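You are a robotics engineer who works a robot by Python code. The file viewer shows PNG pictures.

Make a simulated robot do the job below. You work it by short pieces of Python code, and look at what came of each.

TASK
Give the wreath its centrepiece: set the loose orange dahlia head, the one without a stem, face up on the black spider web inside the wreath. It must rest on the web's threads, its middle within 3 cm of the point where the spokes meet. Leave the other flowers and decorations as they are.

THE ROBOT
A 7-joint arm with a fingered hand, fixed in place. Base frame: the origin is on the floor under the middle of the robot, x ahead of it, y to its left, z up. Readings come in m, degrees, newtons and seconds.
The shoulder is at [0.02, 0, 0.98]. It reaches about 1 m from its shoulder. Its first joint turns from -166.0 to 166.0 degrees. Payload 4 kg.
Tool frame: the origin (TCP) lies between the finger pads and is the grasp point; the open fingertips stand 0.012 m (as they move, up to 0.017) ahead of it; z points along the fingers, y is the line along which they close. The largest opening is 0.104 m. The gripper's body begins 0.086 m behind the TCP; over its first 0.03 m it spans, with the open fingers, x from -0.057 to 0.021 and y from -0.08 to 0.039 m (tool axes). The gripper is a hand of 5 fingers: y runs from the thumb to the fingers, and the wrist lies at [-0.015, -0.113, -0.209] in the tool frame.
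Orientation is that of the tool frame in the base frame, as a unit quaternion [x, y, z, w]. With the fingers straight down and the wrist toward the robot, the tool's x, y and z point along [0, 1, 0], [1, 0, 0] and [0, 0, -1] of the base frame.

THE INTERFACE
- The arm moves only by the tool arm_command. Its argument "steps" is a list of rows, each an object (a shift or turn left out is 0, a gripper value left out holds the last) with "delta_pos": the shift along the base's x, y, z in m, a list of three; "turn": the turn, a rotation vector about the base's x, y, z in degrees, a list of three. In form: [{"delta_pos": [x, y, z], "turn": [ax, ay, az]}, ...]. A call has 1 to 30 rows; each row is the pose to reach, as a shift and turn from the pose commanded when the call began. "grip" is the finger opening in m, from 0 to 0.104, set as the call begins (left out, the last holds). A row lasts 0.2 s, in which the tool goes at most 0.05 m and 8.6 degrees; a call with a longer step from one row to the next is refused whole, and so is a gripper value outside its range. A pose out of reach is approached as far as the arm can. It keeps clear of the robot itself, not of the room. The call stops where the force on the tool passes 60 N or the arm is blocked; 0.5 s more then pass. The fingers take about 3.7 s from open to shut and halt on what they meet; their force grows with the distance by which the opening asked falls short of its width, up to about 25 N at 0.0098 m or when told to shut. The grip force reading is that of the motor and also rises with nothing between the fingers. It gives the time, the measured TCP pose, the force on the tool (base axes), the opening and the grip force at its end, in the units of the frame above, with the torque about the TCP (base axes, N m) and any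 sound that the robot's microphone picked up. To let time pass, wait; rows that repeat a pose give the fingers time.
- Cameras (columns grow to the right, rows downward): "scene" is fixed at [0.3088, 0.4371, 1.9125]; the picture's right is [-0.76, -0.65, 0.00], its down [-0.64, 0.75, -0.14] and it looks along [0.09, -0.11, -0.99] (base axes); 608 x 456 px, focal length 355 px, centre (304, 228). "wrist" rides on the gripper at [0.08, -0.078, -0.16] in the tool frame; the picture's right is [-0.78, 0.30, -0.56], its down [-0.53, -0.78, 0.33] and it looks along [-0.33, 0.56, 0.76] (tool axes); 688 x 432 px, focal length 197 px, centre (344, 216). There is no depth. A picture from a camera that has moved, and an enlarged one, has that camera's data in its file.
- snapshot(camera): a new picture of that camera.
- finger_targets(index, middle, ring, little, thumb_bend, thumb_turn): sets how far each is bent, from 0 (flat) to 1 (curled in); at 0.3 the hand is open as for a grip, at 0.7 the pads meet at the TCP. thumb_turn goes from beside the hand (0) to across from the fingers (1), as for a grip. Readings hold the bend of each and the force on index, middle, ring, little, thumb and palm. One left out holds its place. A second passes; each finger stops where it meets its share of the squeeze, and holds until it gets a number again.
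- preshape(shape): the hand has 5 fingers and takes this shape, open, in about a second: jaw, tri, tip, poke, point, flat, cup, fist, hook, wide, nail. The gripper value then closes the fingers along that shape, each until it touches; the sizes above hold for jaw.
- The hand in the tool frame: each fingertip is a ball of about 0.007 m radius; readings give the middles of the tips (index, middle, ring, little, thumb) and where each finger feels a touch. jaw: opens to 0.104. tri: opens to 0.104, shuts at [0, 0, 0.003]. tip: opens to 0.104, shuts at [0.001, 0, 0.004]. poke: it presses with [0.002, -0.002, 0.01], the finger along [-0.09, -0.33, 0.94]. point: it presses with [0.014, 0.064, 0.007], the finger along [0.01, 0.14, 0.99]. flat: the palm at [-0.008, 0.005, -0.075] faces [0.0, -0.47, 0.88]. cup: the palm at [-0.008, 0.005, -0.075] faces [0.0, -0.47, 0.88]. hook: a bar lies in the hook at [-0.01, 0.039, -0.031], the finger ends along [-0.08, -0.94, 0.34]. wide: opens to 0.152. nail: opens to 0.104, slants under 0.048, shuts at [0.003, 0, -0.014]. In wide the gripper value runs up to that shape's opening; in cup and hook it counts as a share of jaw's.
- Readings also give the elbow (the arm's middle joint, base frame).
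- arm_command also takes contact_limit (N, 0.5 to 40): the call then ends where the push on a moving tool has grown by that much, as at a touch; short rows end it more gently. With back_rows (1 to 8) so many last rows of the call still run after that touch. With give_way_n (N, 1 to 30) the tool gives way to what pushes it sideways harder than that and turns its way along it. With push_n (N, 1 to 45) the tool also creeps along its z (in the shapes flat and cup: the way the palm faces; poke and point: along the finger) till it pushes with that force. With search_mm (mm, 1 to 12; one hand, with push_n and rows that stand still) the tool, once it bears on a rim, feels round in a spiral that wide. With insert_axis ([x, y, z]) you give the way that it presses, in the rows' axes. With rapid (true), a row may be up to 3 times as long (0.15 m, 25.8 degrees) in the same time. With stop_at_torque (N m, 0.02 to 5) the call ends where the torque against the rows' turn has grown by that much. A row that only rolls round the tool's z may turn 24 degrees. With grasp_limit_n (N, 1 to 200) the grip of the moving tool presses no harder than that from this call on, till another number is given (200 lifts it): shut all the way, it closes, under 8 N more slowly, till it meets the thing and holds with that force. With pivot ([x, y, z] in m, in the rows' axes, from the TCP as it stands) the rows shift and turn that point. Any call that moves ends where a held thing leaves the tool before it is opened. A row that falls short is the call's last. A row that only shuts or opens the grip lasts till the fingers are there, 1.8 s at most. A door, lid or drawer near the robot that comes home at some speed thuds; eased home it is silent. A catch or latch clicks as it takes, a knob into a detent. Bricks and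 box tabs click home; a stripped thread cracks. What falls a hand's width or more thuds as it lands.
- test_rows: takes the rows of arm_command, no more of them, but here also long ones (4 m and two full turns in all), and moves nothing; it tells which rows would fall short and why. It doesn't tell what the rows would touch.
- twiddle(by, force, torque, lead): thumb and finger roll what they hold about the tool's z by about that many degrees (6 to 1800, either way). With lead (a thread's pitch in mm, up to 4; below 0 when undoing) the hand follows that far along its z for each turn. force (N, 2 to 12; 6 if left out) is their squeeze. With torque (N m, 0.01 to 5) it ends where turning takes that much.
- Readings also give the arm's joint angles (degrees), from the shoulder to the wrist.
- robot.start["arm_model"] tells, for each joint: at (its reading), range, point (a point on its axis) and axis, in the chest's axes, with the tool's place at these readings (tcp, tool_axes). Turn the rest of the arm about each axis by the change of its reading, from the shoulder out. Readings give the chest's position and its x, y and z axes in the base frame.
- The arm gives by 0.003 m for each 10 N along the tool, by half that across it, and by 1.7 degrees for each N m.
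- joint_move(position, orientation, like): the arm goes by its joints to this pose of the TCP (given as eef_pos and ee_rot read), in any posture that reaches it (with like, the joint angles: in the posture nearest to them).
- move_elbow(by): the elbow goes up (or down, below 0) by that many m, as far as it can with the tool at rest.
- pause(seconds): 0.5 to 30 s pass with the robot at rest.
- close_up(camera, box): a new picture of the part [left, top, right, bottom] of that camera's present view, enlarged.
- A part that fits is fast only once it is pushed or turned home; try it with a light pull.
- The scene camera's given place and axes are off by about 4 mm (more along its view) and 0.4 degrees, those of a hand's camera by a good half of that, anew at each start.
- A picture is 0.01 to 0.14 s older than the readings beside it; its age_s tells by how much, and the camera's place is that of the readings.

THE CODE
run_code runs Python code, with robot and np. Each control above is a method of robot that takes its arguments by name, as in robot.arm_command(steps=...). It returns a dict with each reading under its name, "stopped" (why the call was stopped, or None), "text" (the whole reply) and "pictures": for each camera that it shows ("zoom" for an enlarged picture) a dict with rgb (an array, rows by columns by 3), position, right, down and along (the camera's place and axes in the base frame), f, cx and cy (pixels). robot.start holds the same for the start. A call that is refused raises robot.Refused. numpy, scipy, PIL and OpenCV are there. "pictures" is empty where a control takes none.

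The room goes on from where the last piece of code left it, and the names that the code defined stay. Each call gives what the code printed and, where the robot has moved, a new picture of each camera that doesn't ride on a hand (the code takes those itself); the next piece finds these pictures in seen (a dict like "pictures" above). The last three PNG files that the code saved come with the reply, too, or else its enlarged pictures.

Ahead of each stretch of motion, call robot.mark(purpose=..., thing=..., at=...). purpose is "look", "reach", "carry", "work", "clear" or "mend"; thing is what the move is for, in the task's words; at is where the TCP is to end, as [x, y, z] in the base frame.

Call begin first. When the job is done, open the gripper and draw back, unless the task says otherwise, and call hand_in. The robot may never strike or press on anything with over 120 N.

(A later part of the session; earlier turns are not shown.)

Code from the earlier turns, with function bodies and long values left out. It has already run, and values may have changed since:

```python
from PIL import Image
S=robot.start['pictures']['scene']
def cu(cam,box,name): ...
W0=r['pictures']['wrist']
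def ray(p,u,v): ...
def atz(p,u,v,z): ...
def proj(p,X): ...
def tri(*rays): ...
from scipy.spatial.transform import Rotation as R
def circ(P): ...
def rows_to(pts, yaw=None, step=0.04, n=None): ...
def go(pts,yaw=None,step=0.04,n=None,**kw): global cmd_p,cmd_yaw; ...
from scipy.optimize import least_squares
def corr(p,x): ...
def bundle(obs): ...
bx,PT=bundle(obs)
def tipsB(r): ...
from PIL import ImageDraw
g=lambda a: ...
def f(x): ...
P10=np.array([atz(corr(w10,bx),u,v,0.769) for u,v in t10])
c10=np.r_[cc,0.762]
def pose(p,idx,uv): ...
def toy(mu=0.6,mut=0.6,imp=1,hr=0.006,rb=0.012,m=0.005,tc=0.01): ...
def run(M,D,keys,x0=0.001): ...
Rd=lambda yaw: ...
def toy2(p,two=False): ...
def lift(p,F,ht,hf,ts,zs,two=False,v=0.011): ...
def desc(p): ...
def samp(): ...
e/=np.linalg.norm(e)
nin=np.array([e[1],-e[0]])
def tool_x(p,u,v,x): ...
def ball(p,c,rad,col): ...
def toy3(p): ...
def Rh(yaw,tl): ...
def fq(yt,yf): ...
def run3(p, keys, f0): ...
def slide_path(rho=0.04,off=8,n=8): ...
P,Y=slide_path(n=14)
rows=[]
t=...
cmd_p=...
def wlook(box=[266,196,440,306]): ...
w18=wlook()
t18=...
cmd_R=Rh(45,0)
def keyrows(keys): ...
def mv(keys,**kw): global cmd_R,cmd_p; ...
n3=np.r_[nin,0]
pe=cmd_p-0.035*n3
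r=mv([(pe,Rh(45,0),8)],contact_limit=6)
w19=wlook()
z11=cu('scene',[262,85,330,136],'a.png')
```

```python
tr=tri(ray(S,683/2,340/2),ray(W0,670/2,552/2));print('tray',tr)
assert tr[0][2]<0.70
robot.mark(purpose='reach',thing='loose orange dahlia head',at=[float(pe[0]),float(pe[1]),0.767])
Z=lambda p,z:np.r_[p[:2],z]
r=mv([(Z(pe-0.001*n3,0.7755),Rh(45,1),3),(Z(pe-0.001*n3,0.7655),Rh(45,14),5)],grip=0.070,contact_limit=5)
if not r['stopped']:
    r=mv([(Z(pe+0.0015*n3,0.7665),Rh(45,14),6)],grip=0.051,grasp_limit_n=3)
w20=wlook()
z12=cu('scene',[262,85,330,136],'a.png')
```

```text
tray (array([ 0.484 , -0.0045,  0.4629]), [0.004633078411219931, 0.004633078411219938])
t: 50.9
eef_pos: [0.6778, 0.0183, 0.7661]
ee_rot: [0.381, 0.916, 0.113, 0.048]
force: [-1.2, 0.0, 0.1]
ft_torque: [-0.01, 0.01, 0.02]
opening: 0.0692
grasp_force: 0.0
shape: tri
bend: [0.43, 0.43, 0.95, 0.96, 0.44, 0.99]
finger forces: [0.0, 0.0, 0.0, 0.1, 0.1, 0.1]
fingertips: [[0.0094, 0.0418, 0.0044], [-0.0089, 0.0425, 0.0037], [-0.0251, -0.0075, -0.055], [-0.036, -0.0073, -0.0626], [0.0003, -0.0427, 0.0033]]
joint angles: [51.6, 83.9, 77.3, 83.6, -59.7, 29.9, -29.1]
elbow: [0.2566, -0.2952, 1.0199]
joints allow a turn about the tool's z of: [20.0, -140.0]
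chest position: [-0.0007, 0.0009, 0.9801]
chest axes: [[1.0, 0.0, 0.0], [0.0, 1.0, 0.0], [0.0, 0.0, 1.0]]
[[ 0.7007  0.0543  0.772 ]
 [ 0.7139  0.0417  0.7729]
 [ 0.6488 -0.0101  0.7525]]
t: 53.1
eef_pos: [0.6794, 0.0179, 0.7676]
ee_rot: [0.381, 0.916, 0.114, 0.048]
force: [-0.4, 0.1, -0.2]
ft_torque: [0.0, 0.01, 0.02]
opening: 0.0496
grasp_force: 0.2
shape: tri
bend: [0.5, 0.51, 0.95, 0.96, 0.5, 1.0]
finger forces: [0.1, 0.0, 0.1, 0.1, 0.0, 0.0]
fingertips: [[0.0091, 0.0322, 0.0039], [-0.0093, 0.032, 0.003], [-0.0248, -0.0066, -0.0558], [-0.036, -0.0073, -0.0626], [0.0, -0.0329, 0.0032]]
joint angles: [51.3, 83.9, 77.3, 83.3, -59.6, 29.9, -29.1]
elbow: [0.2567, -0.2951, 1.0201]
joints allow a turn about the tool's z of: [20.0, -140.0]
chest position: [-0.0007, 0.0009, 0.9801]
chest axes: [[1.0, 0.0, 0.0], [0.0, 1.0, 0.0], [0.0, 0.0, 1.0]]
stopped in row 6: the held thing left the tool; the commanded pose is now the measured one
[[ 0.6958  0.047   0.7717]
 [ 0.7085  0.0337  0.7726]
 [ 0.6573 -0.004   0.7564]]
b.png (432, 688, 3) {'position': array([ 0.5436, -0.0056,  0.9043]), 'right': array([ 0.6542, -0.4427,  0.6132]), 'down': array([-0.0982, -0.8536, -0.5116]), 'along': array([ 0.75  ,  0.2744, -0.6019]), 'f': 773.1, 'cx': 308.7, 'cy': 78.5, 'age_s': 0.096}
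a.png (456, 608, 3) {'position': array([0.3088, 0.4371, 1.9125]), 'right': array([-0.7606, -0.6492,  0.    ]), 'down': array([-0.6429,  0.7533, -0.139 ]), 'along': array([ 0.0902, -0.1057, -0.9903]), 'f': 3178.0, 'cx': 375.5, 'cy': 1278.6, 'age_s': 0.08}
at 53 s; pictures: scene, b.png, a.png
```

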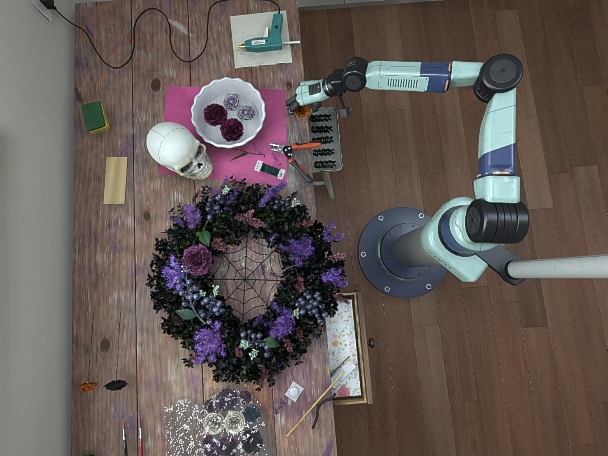

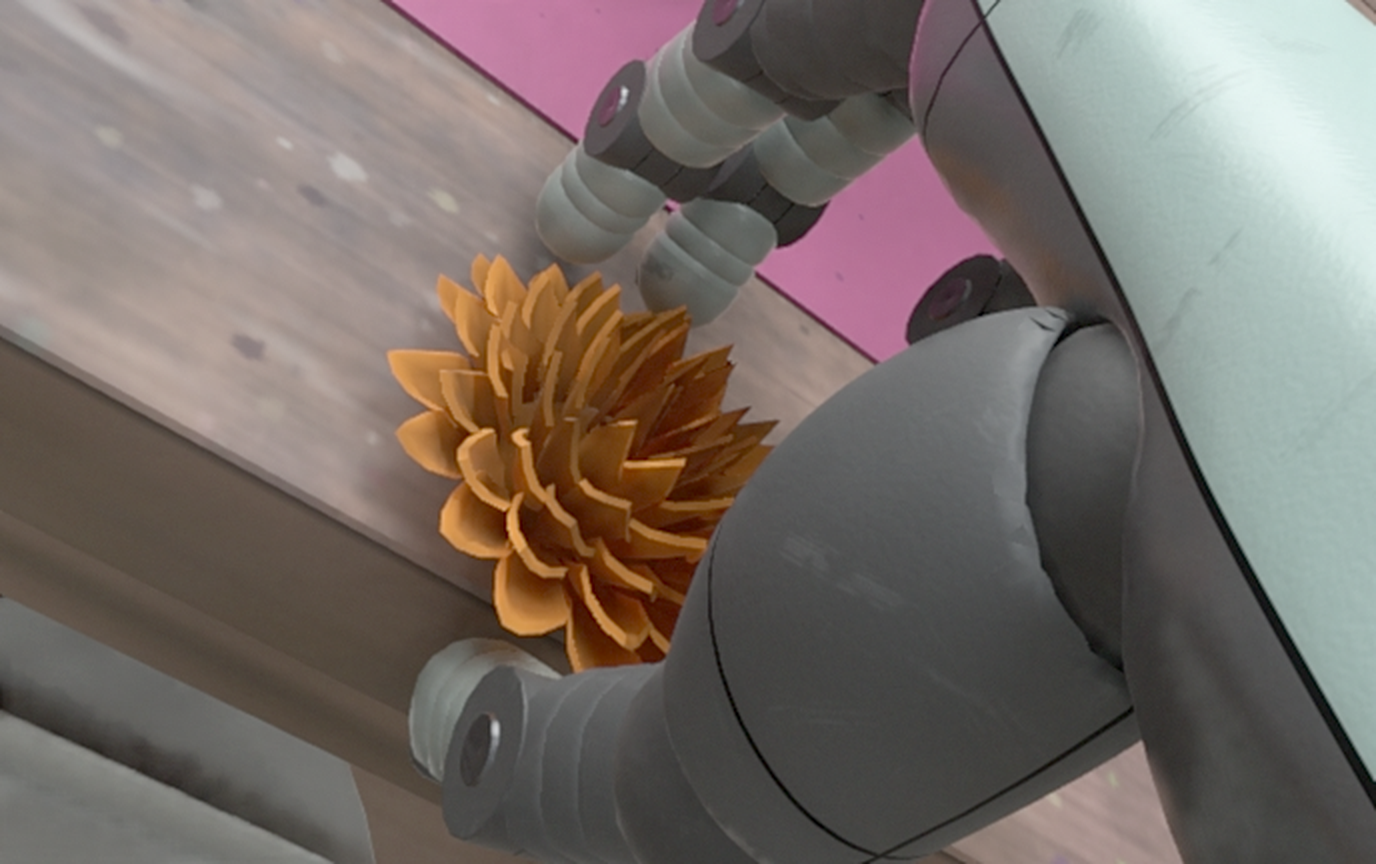

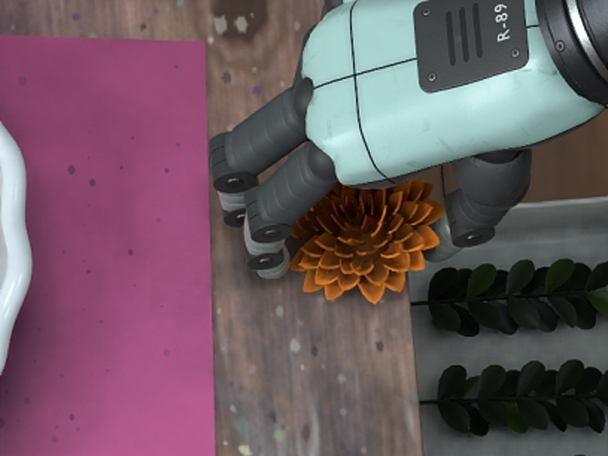

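```python
def pose2(O,x0=None):
    def f(x): return np.concatenate([proj(corr(p,bx),c10+x[:3]+R.from_rotvec(x[3:]).apply(P10[i]-c10))-np.array(q) for p,i,q in O])
    s=least_squares(f,x0,loss='soft_l1',f_scale=2)
    print('cost',round(s.cost,1),'centre',c10+s.x[:3],'axis',R.from_rotvec(s.x[3:]).apply([0,0,1]));return s.x
x19=pose2([(w19,i,np.array(q)/2) for i,q in zip((0,1,2,3,4,5,7,9,10),((498,202),(441,227),(347,314),(328,402),(339,503),(374,598),(538,696),(742,420),(724,355)))],np.r_[-0.075,-0.035,0,0,0,1.5])
print([(i,proj(corr(z11,bx),c10+x19[:3]+R.from_rotvec(x19[3:]).apply(P10[i]-c10)).round()) for i in range(9)])
x20=pose2([(w20,i,np.array(q)/2) for i,q in zip((0,1,2,3,4,5),((481,254),(440,274),(388,352),(396,432),(441,515),(495,598)))],x19)
print([(i,proj(corr(z12,bx),c10+x20[:3]+R.from_rotvec(x20[3:]).apply(P10[i]-c10)).round()) for i in range(9)])
def intool(x,r):
    Q=R.from_quat(r['ee_rot']).inv();print('tool centre',Q.apply(c10+x[:3]-r['eef_pos']),'tool axis',Q.apply(R.from_rotvec(x[3:]).apply([0,0,1])))
intool(x20,r)
```

```text
cost 18.2 centre [0.6819 0.0196 0.7621] axis [-0.0003  0.0123  0.9999]
[(0, array([286., 290.])), (1, array([309., 304.])), (2, array([361., 314.])), (3, array([384., 308.])), (4, array([410., 289.])), (5, array([427., 267.])), (6, array([439., 234.])), (7, array([427., 206.])), (8, array([336., 157.]))]
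cost 15.8 centre [0.6876 0.016  0.7563] axis [0.1203 0.1356 0.9834]
[(0, array([285., 291.])), (1, array([308., 301.])), (2, array([360., 303.])), (3, array([382., 294.])), (4, array([405., 271.])), (5, array([420., 246.])), (6, array([428., 211.])), (7, array([415., 185.])), (8, array([321., 152.]))]
tool centre [-0.0071  0.0015  0.012 ] tool axis [ 0.0103  0.4169 -0.9089]
at 53 s; pictures: none, as the robot has not moved
```

```python
z13=cu('scene',[285,96,321,123],'a.png');Image.fromarray(g(z13['rgb'])).resize((1216,912),Image.LANCZOS).save('a.png')
Ow=[(w20,i,np.array(q)/2) for i,q in zip((0,1,2,3,4,5),((481,254),(440,274),(388,352),(396,432),(441,515),(495,598)))]
Os=[(z12,i,q) for i,q in zip((0,1,2,3,4,5),((302,288),(332,302),(380,303),(409,290),(425,266),(438,238)))]
x20=pose2(Ow+Os,x19);intool(x20,r)
im=Image.open('a.png');d=ImageDraw.Draw(im)
for i in range(13):
    u,v=2*proj(corr(z13,bx),c10+x20[:3]+R.from_rotvec(x20[3:]).apply(P10[i]-c10));d.ellipse([u-4,v-4,u+4,v+4],fill='cyan')
for t in tipsB(r)[[0,1,4]]:
    u,v=2*proj(corr(z13,bx),t);d.ellipse([u-4,v-4,u+4,v+4],fill='red')
im.save('a.png')
```

```text
a.png (456, 608, 3) {'position': array([0.3088, 0.4371, 1.9125]), 'right': array([-0.7606, -0.6492,  0.    ]), 'down': array([-0.6429,  0.7533, -0.139 ]), 'along': array([ 0.0902, -0.1057, -0.9903]), 'f': 5686.9, 'cx': 320.0, 'cy': 2124.0, 'age_s': 0.08}
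cost 61.7 centre [0.6794 0.0129 0.7672] axis [0.1169 0.2207 0.9683]
tool centre [-0.0036 -0.0035 -0.0005] tool axis [ 0.0731  0.469  -0.8802]
at 53 s; pictures: a.png
```

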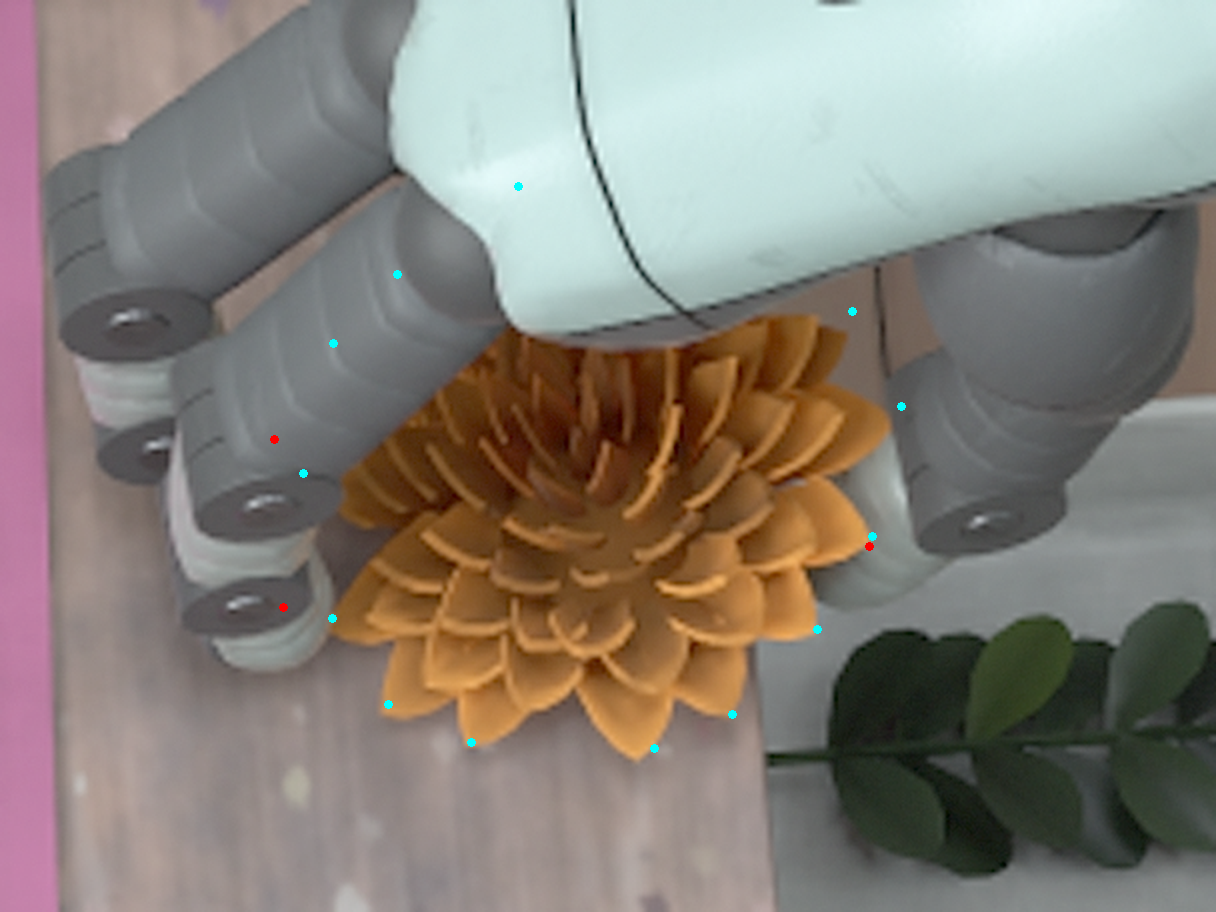

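```python
pb=cmd_p.copy()
robot.mark(purpose='reach',thing='loose orange dahlia head',at=[float(a) for a in Z(pb+0.012*n3,0.7745)])
r=mv([(Z(pb+0.003*n3,0.7745),Rh(45,0),5)],grip=0.043)
if not r['stopped']:
    r=mv([(Z(pb+0.011*n3,0.7745),Rh(45,0),5)],grip=0.029)
def looks(box=[262,85,330,136]):
    w=wlook();z=cu('scene',box,'a.png');Image.fromarray(g(z['rgb'])).resize((1216,912),Image.LANCZOS).save('a.png');return w,z
w21,z14=looks([275,92,323,128])
```

```text
t: 54.7
eef_pos: [0.682, 0.0202, 0.7753]
ee_rot: [0.384, 0.923, 0.0, 0.0]
force: [0.2, -0.1, 0.3]
ft_torque: [0.02, 0.03, 0.02]
opening: 0.04
grasp_force: 0.9
shape: tri
bend: [0.54, 0.53, 0.97, 0.98, 0.54, 1.0]
finger forces: [0.6, 0.9, 0.0, 0.1, 1.5, 0.0]
fingertips: [[0.0096, 0.0268, 0.0035], [-0.0086, 0.0295, 0.0034], [-0.0251, -0.0071, -0.0576], [-0.0369, -0.0084, -0.0639], [0.0001, -0.0284, 0.0036]]
touch: [[0.0072, 0.021, 0.004], [-0.0072, 0.0225, 0.0042], -, -, [-0.0009, -0.0276, -0.0172]]
joint angles: [43.1, 76.3, 72.7, 76.6, -58.1, 41.8, -23.0]
elbow: [0.2899, -0.2525, 1.0734]
joints allow a turn about the tool's z of: [190.0, -90.0]
chest position: [-0.0007, 0.0009, 0.9801]
chest axes: [[1.0, 0.0, 0.0], [0.0, 1.0, 0.0], [0.0, 0.0, 1.0]]
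[[0.6942 0.0459 0.7718]
 [0.709  0.0349 0.7719]
 [0.6618 0.0003 0.7717]]
t: 56.3
eef_pos: [0.6888, 0.0269, 0.7746]
ee_rot: [0.384, 0.923, 0.0, 0.0]
force: [0.3, 0.9, 0.4]
ft_torque: [-0.01, 0.01, 0.01]
opening: 0.0363
grasp_force: 3.2
shape: tri
bend: [0.57, 0.57, 0.98, 0.99, 0.56, 1.0]
finger forces: [0.0, 0.0, 0.0, 0.0, 0.0, 0.0]
fingertips: [[0.008, 0.0236, 0.0037], [-0.0091, 0.0251, 0.003], [-0.0253, -0.0076, -0.06], [-0.0359, -0.0077, -0.0659], [0.0, -0.0239, 0.0016]]
joint angles: [41.8, 76.5, 72.5, 75.2, -58.0, 42.0, -23.0]
elbow: [0.2956, -0.2467, 1.0719]
joints allow a turn about the tool's z of: [180.0, -80.0]
chest position: [-0.0007, 0.0009, 0.9801]
chest axes: [[1.0, 0.0, 0.0], [0.0, 1.0, 0.0], [0.0, 0.0, 1.0]]
[[0.6999 0.0492 0.7709]
 [0.713  0.0381 0.7716]
 [0.6718 0.0101 0.773 ]]
b.png (432, 688, 3) {'position': array([0.5765, 0.0274, 0.9353]), 'right': array([ 0.7581, -0.3423,  0.5552]), 'down': array([-0.1751, -0.9268, -0.3322]), 'along': array([ 0.6282,  0.1546, -0.7625]), 'f': 773.1, 'cx': 308.7, 'cy': 78.5, 'age_s': 0.098}
a.png (456, 608, 3) {'position': array([0.3088, 0.4371, 1.9125]), 'right': array([-0.7606, -0.6492,  0.    ]), 'down': array([-0.6429,  0.7533, -0.139 ]), 'along': array([ 0.0902, -0.1057, -0.9903]), 'f': 4502.1, 'cx': 367.3, 'cy': 1722.7, 'age_s': 0.082}
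at 56 s; pictures: scene, b.png, a.png
```

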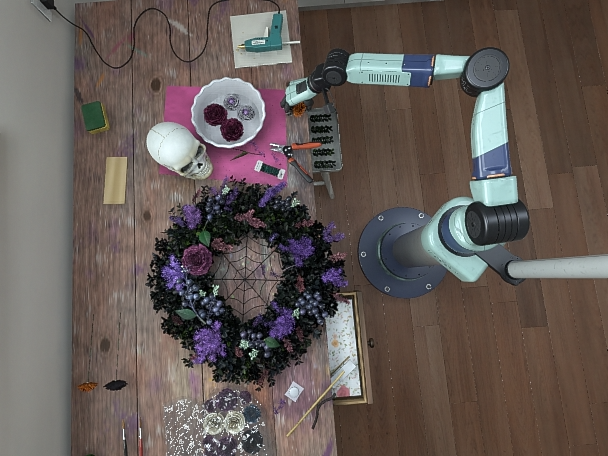

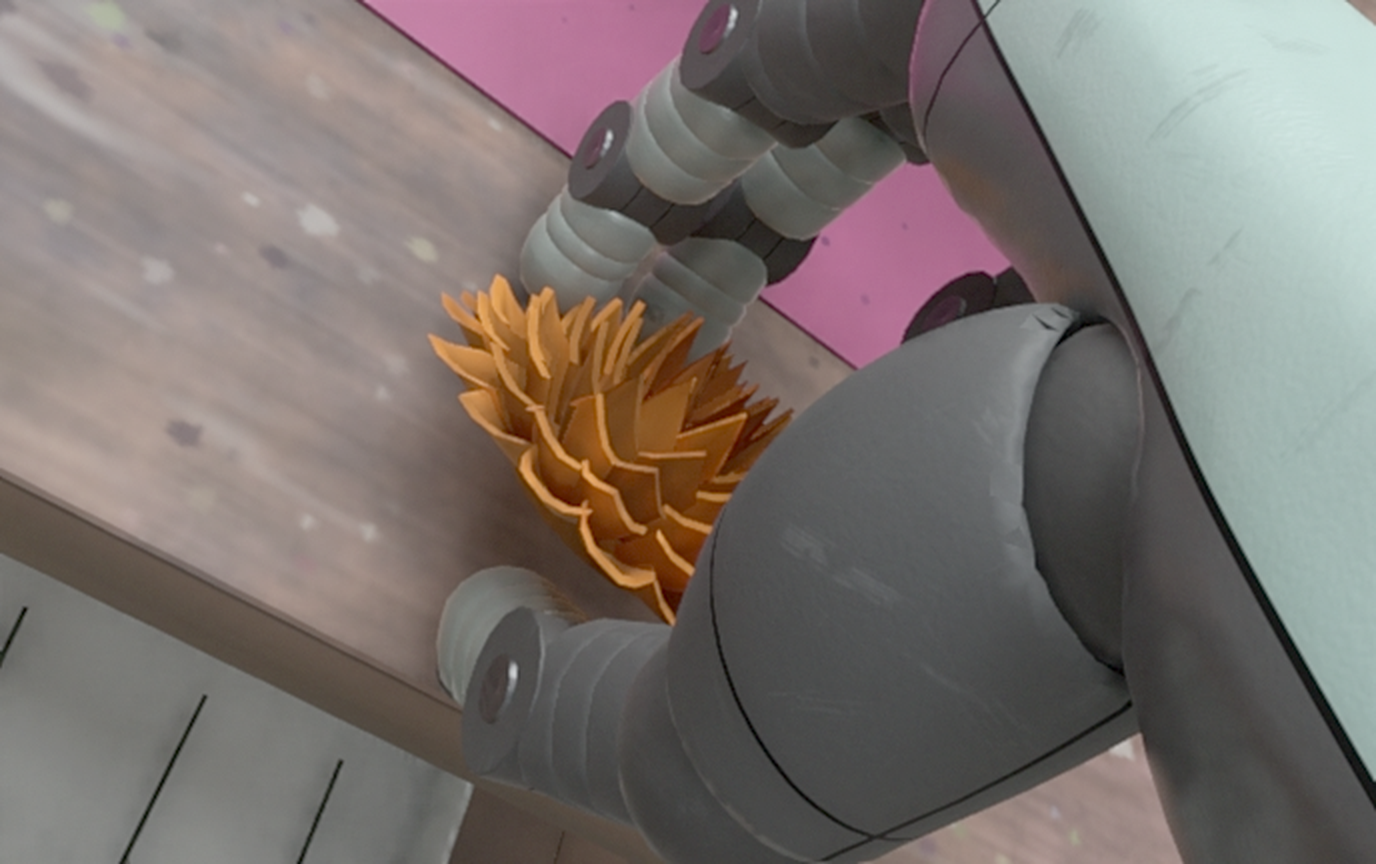

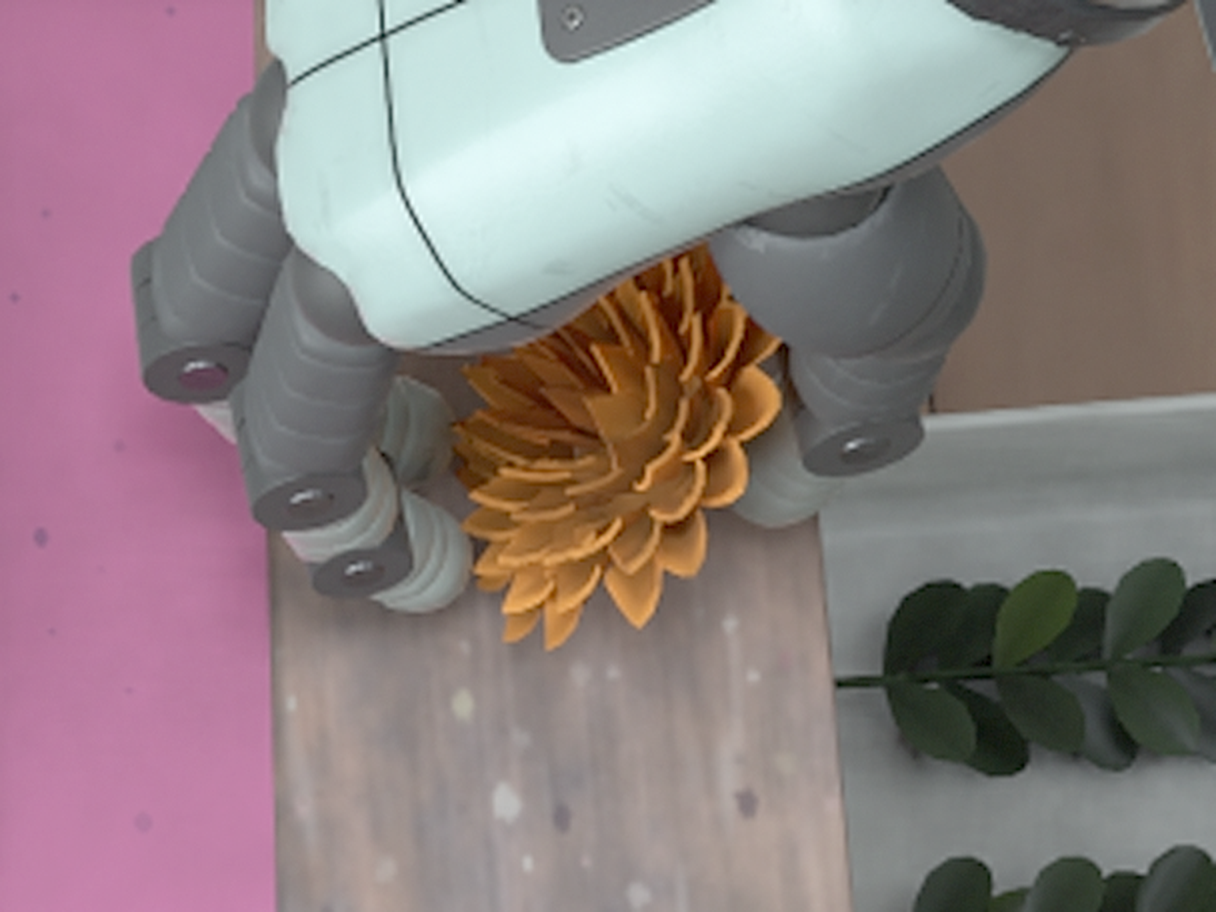

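```python
r=mv([(Z(pb+0.022*n3,0.7745),Rh(45,0),7)],grip=0.019)
w22,z15=looks([272,92,320,128])
```

```text
t: 57.4
eef_pos: [0.6924, 0.0299, 0.775]
ee_rot: [0.384, 0.923, 0.0, 0.0]
force: [0.3, 0.0, 0.3]
ft_torque: [-0.02, 0.03, 0.01]
opening: 0.0224
grasp_force: 3.4
shape: tri
bend: [0.63, 0.63, 0.96, 0.97, 0.6, 1.0]
finger forces: [0.0, 0.2, 0.0, 0.0, 0.1, 0.0]
fingertips: [[0.0077, 0.0165, 0.0044], [-0.0095, 0.0158, 0.0036], [-0.0257, -0.0077, -0.0572], [-0.0369, -0.0086, -0.0627], [-0.0005, -0.0169, 0.0024]]
joint angles: [40.9, 76.6, 72.4, 74.2, -57.9, 42.2, -23.0]
elbow: [0.2987, -0.2391, 1.0705]
joints allow a turn about the tool's z of: [180.0, -80.0]
chest position: [-0.0007, 0.0009, 0.9801]
chest axes: [[1.0, 0.0, 0.0], [0.0, 1.0, 0.0], [0.0, 0.0, 1.0]]
stopped in row 4: the held thing left the tool; the commanded pose is now the measured one
[[0.6987 0.047  0.7706]
 [0.7103 0.0343 0.7714]
 [0.6808 0.0176 0.7726]]
b.png (432, 688, 3) {'position': array([0.5817, 0.0307, 0.9353]), 'right': array([ 0.7576, -0.3424,  0.5557]), 'down': array([-0.1735, -0.9264, -0.3343]), 'along': array([ 0.6293,  0.1568, -0.7611]), 'f': 773.1, 'cx': 308.7, 'cy': 78.5, 'age_s': 0.096}
a.png (456, 608, 3) {'position': array([0.3088, 0.4371, 1.9125]), 'right': array([-0.7606, -0.6492,  0.    ]), 'down': array([-0.6429,  0.7533, -0.139 ]), 'along': array([ 0.0902, -0.1057, -0.9903]), 'f': 4502.1, 'cx': 405.3, 'cy': 1722.7, 'age_s': 0.079}
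at 57 s; pictures: scene, b.png, a.png
```

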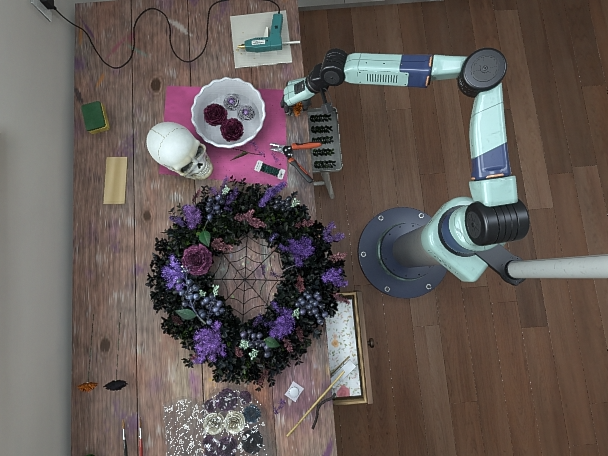

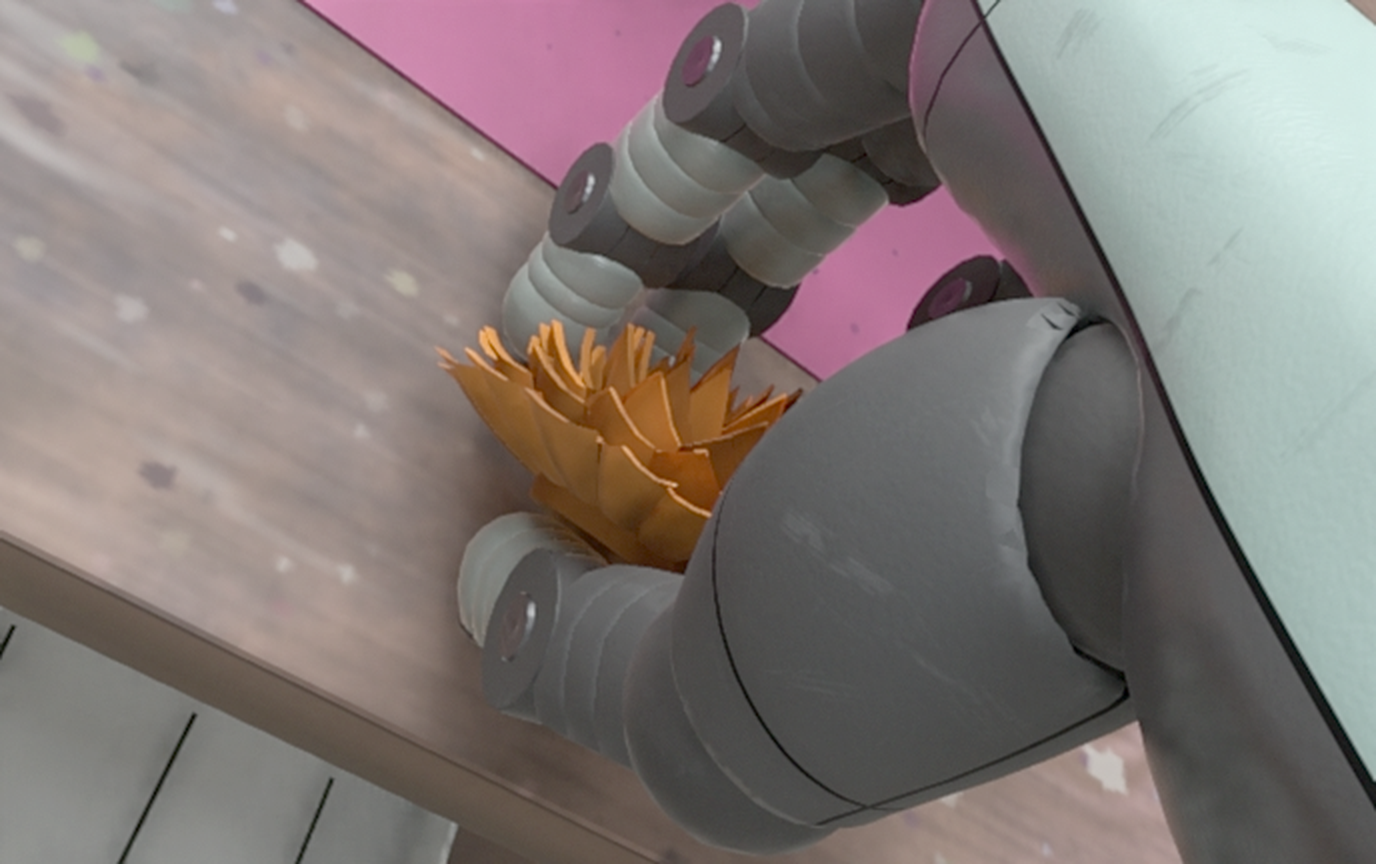

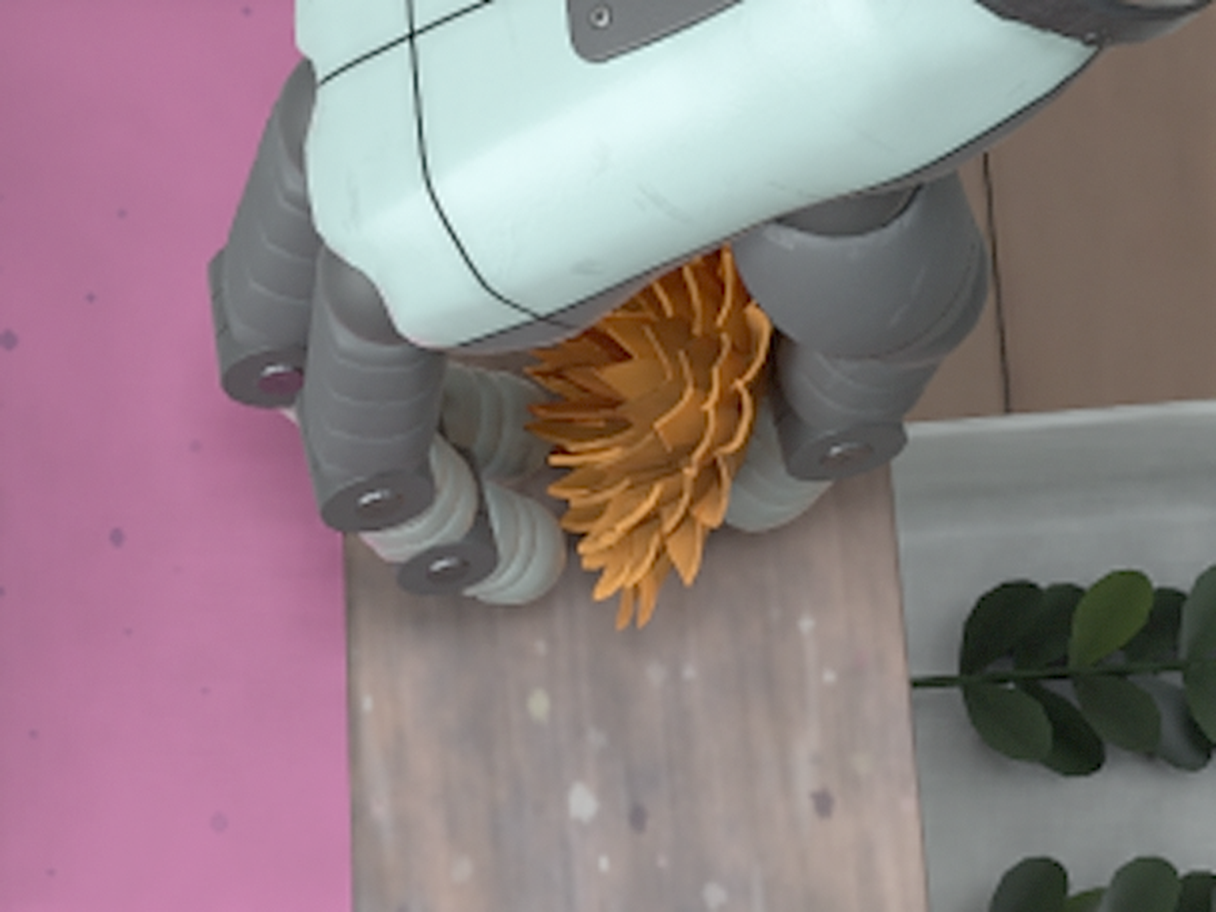

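```python
pc=cmd_p.copy()
robot.mark(purpose='carry',thing='loose orange dahlia head',at=[float(a) for a in Z(pc+0.018*n3,0.805)])
r=mv([(Z(pc+0.005*n3,0.776),Rh(45,0),2),(Z(pc+0.018*n3,0.805),Rh(45,6),6)],grip=0.018)
w23,z16=looks([268,90,316,126])
```

```text
t: 59.5
eef_pos: [0.7059, 0.0426, 0.8042]
ee_rot: [0.384, 0.922, 0.046, 0.018]
force: [0.8, -0.7, 0.4]
ft_torque: [0.0, 0.04, 0.0]
opening: 0.02
grasp_force: 0.0
shape: tri
bend: [0.63, 0.63, 0.95, 0.96, 0.62, 1.0]
finger forces: [0.0, 0.0, 0.0, 0.0, 0.0, 0.0]
fingertips: [[0.0077, 0.0165, 0.0044], [-0.0092, 0.0163, 0.0031], [-0.0249, -0.007, -0.0561], [-0.0354, -0.0083, -0.0621], [-0.0005, -0.0169, 0.0024]]
joint angles: [41.7, 76.6, 75.3, 74.4, -56.2, 39.5, -24.4]
elbow: [0.2969, -0.2476, 1.0647]
joints allow a turn about the tool's z of: [180.0, -80.0]
chest position: [-0.0007, 0.0009, 0.9801]
chest axes: [[1.0, 0.0, 0.0], [0.0, 1.0, 0.0], [0.0, 0.0, 1.0]]
stopped in row 8: the held thing left the tool; the commanded pose is now the measured one
[[0.7124 0.0599 0.8015]
 [0.7241 0.0477 0.8027]
 [0.6945 0.0306 0.8001]]
b.png (432, 688, 3) {'position': array([0.5824, 0.0332, 0.9579]), 'right': array([ 0.7187, -0.382 ,  0.581 ]), 'down': array([-0.1486, -0.9006, -0.4083]), 'along': array([ 0.6793,  0.2071, -0.704 ]), 'f': 773.1, 'cx': 308.7, 'cy': 78.5, 'age_s': 0.09}
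a.png (456, 608, 3) {'position': array([0.3088, 0.4371, 1.9125]), 'right': array([-0.7606, -0.6492,  0.    ]), 'down': array([-0.6429,  0.7533, -0.139 ]), 'along': array([ 0.0902, -0.1057, -0.9903]), 'f': 4502.1, 'cx': 456.0, 'cy': 1748.0, 'age_s': 0.075}
at 60 s; pictures: scene, b.png, a.png
```

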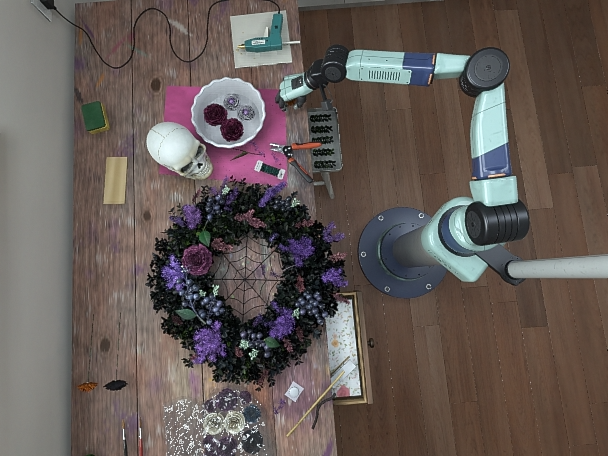

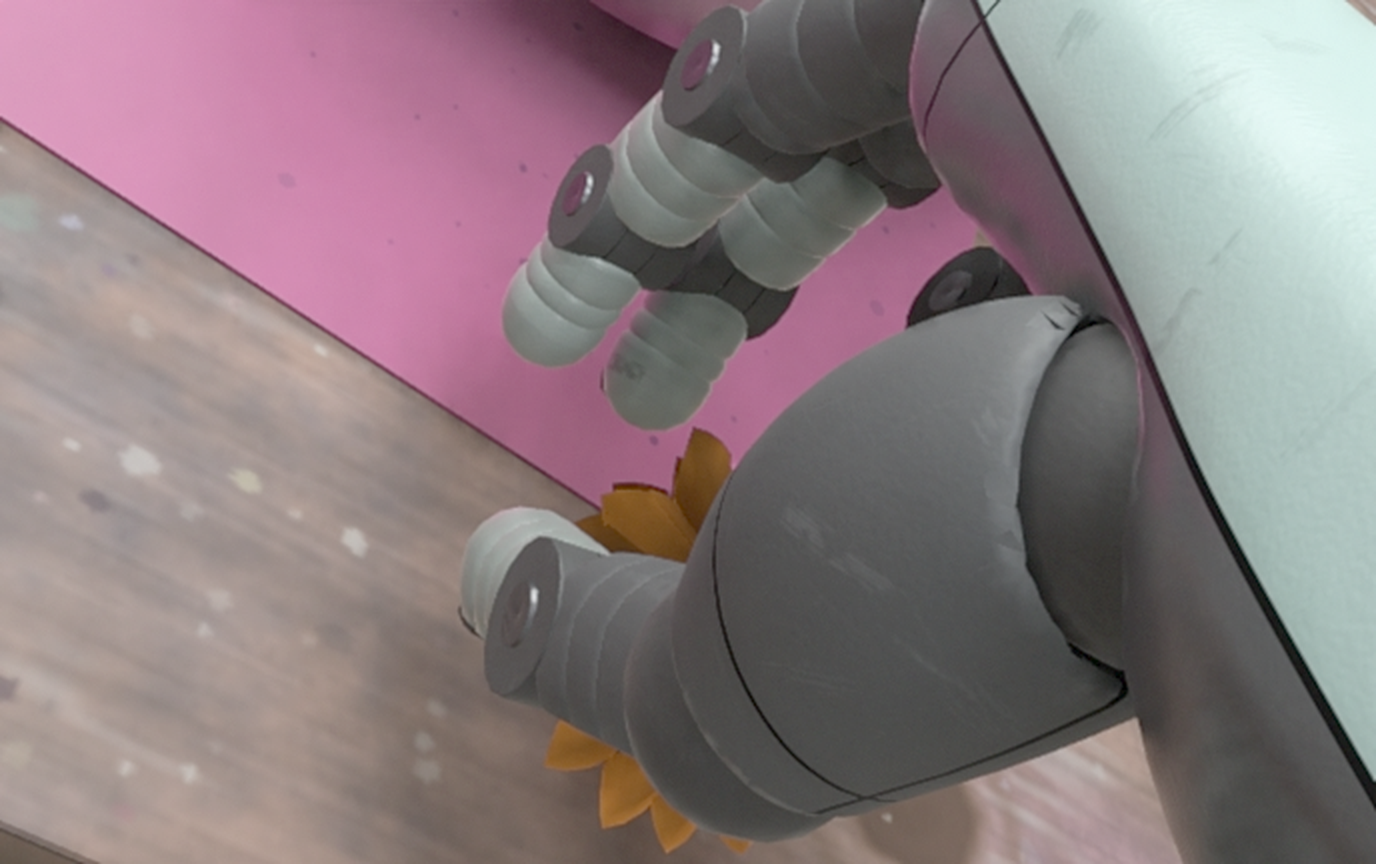

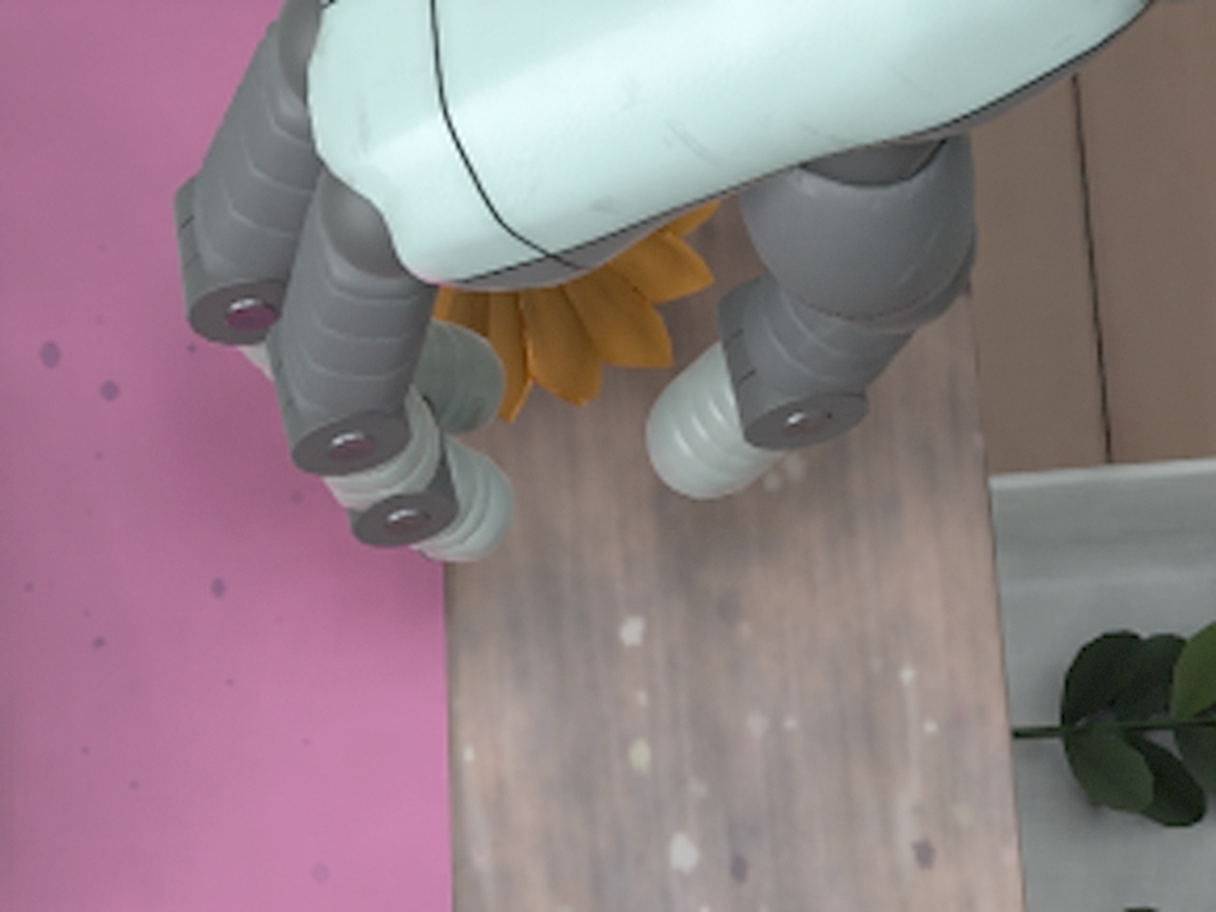

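```python
import time;time.sleep(1.5)
w24=wlook([300,220,460,320])
z17=cu('scene',[262,70,326,118],'a.png');Image.fromarray(g(z17['rgb'])).resize((1216,912),Image.LANCZOS).save('a.png')
```

```text
b.png (432, 688, 3) {'position': array([0.5825, 0.0332, 0.958 ]), 'right': array([ 0.7188, -0.382 ,  0.5808]), 'down': array([-0.1489, -0.9007, -0.4081]), 'along': array([ 0.6791,  0.2069, -0.7043]), 'f': 846.5, 'cx': 189.2, 'cy': -16.2, 'age_s': 0.091}
a.png (456, 608, 3) {'position': array([0.3088, 0.4371, 1.9125]), 'right': array([-0.7606, -0.6492,  0.    ]), 'down': array([-0.6429,  0.7533, -0.139 ]), 'along': array([ 0.0902, -0.1057, -0.9903]), 'f': 3376.6, 'cx': 399.0, 'cy': 1501.0, 'age_s': 0.075}
at 60 s; pictures: b.png, a.png
```

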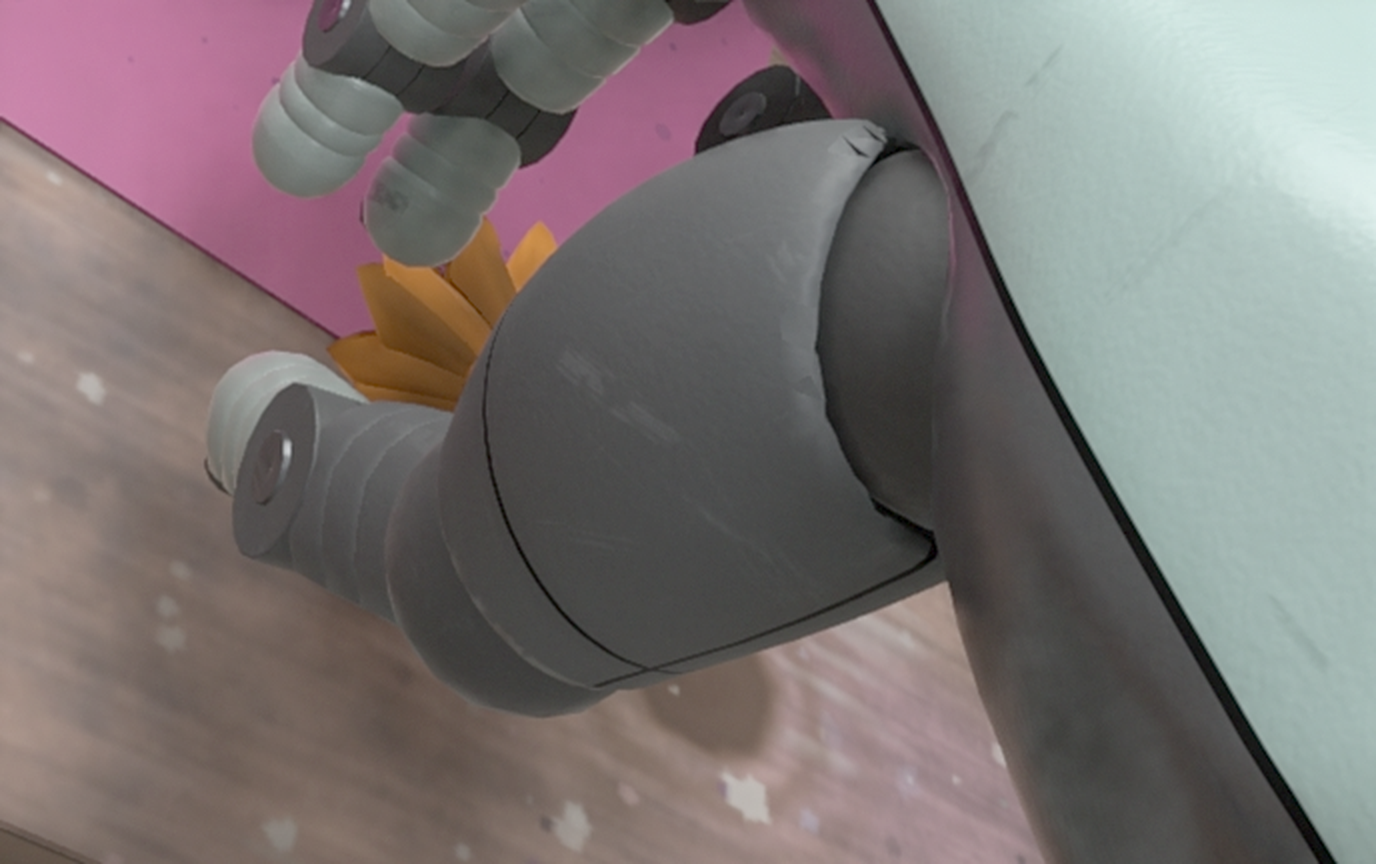

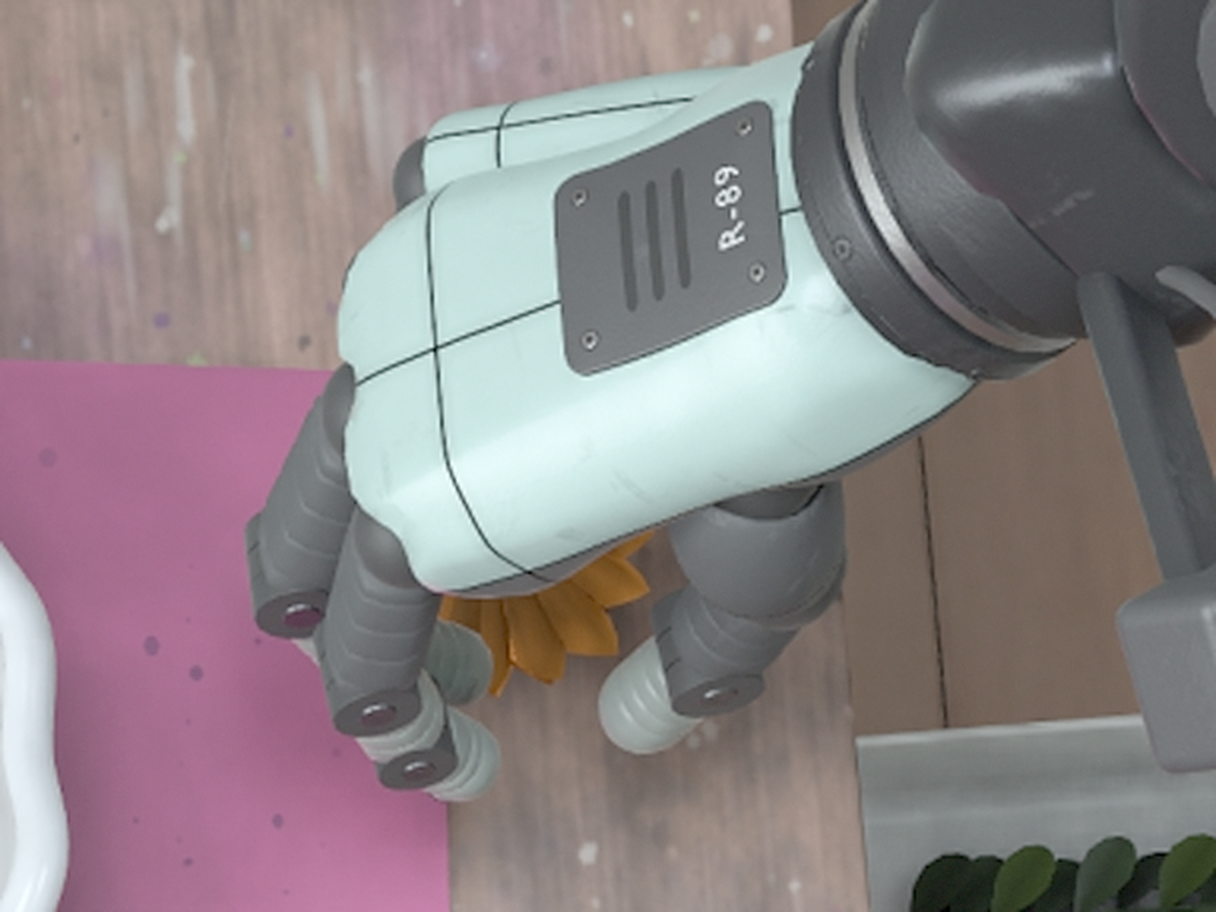

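```python
for z in (0.775,0.78,0.785):
    Q=[atz(corr(z17,bx),u/2,v/2,z) for u,v in ((497,696),(553,683),(617,655),(648,590))]+[atz(corr(w24,bx),u/2,v/2,z) for u,v in ((327,350),(358,267),(487,216),(541,222))]
    c,rad=circ(Q);print(z,c,rad,c@nin-0.4745,np.array(Q)[:,:2].round(3).tolist())
for yaw,tl,p in ((45,30,(0.735,0.02,0.785)),(20,30,(0.735,0.02,0.785)),(0,30,(0.735,0.02,0.785)),(45,-40,(0.45,0.568,0.80)),(45,-55,(0.45,0.568,0.80)),(0,-45,(0.45,0.568,0.80))):
    print(yaw,tl,robot.test_rows(steps=keyrows([(p,Rh(yaw,tl),1)]))['text'][:200])
```

```text
0.775 [0.7491 0.0142] 0.03439655987692933 0.0654946142508363 [[0.725, 0.038], [0.719, 0.029], [0.713, 0.018], [0.717, 0.005], [0.724, 0.037], [0.734, 0.045], [0.76, 0.046], [0.771, 0.042]]
0.78 [0.7445 0.0167] 0.031791123487122167 0.06403769505806206 [[0.723, 0.04], [0.717, 0.031], [0.711, 0.02], [0.715, 0.007], [0.72, 0.036], [0.73, 0.045], [0.756, 0.045], [0.765, 0.042]]
0.785 [0.74   0.0192] 0.029238998609208255 0.06256664837829679 [[0.721, 0.041], [0.715, 0.033], [0.71, 0.022], [0.713, 0.009], [0.716, 0.036], [0.726, 0.045], [0.751, 0.045], [0.76, 0.042]]
45 30 every row is in reach
fingertips at the last pose, as now bent (base frame): [[0.74, 0.037, 0.79], [0.752, 0.025, 0.79], [0.729, -0.021, 0.83], [0.733, -0.032, 0.835], [0.725, 0.01, 0.775]]
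20 30 every row is in reach
fingertips at the last pose, as now bent (base frame): [[0.747, 0.033, 0.79], [0.753, 0.017, 0.79], [0.712, -0.015, 0.83], [0.711, -0.027, 0.835], [0.722, 0.015, 0.775]]
0 30 every row is in reach
fingertips at the last pose, as now bent (base frame): [[0.751, 0.028, 0.79], [0.751, 0.011, 0.79], [0.701, -0.005, 0.83], [0.697, -0.016, 0.835], [0.721, 0.02, 0.775]]
45 -40 every row is in reach
fingertips at the last pose, as now bent (base frame): [[0.451, 0.581, 0.787], [0.463, 0.569, 0.787], [0.489, 0.572, 0.847], [0.499, 0.566, 0.853], [0.44, 0.558, 0.81]]
45 -55 would fall short: row 1 (row 1: joint 4 at its end (1 is at the shoulder); short by 0.072 m and 7.0 degrees; no clear posture reaches the last pose from here; it does with the tool turned by [21.0, -2
0 -45 every row is in reach
fingertips at the last pose, as now bent (base frame): [[0.458, 0.576, 0.786], [0.458, 0.559, 0.786], [0.484, 0.543, 0.844], [0.488, 0.532, 0.85], [0.436, 0.568, 0.811]]
at 60 s; pictures: scene
```

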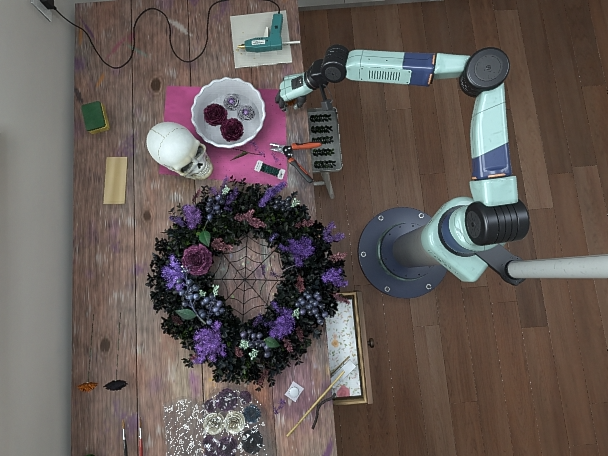

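```python
r21=dict(eef_pos=[0.6888,0.0269,0.7746],ee_rot=[0.384,0.923,0,0]);r22=dict(eef_pos=[0.6924,0.0299,0.775],ee_rot=[0.384,0.923,0,0])
def tl(X,r): return R.from_quat(r['ee_rot']).inv().apply(X-np.array(r['eef_pos']))
# outermost petal tips on the +x side
for a,b in (((428,335),(639,630)),((441,293),(553,650)),((459,395),(695,578))):
    X,e_=tri(ray(corr(w21,bx),a[0]/2,a[1]/2),ray(corr(z14,bx),b[0]/2,b[1]/2));print('21',tl(X,r21),e_)
for a,b in (((438,364),(690,587)),((435,346),(641,630)),((527,388),(722,520))):
    X,e_=tri(ray(corr(w22,bx),a[0]/2,a[1]/2),ray(corr(z15,bx),b[0]/2,b[1]/2));print('22',tl(X,r22),e_)
O=[(z15,i,np.array(q)/2) for i,q in ((0,(619,631)),(1,(641,630)),(2,(690,587)),(3,(722,522)))]+[(w22,i,np.array(q)/2) for i,q in ((2,(438,364)),(4,(527,388)),(5,(605,445)),(6,(668,490)))]
x22=pose2(O,np.r_[x20[:3]+[0.005,0.005,0.02],(R.from_rotvec(0.7*np.r_[e,0])*R.from_rotvec(x20[3:])).as_rotvec()]);intool(x22,r22)
```

```text
21 [ 0.0272 -0.0048 -0.0106] [3.418033706925074e-05, 3.418033706927349e-05]
21 [0.0237 0.0066 0.0008] [9.915064651777714e-05, 9.915064651779341e-05]
21 [ 0.0239 -0.0125 -0.0179] [3.188068452042568e-05, 3.1880684520430606e-05]
22 [ 0.0242 -0.0067 -0.014 ] [0.0010286181785160123, 0.0010286181785158775]
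22 [ 0.0225  0.0003 -0.002 ] [0.0003500163560812794, 0.00035001635608102266]
22 [ 0.0207 -0.0111 -0.028 ] [0.00015455110569054497, 0.00015455110569060357]
cost 261.7 centre [0.6877 0.0172 0.7853] axis [0.6324 0.7045 0.3221]
tool centre [-0.0057 -0.0122 -0.0103] tool axis [ 0.0539  0.9452 -0.3221]
at 60 s; pictures: none, as the robot has not moved
```

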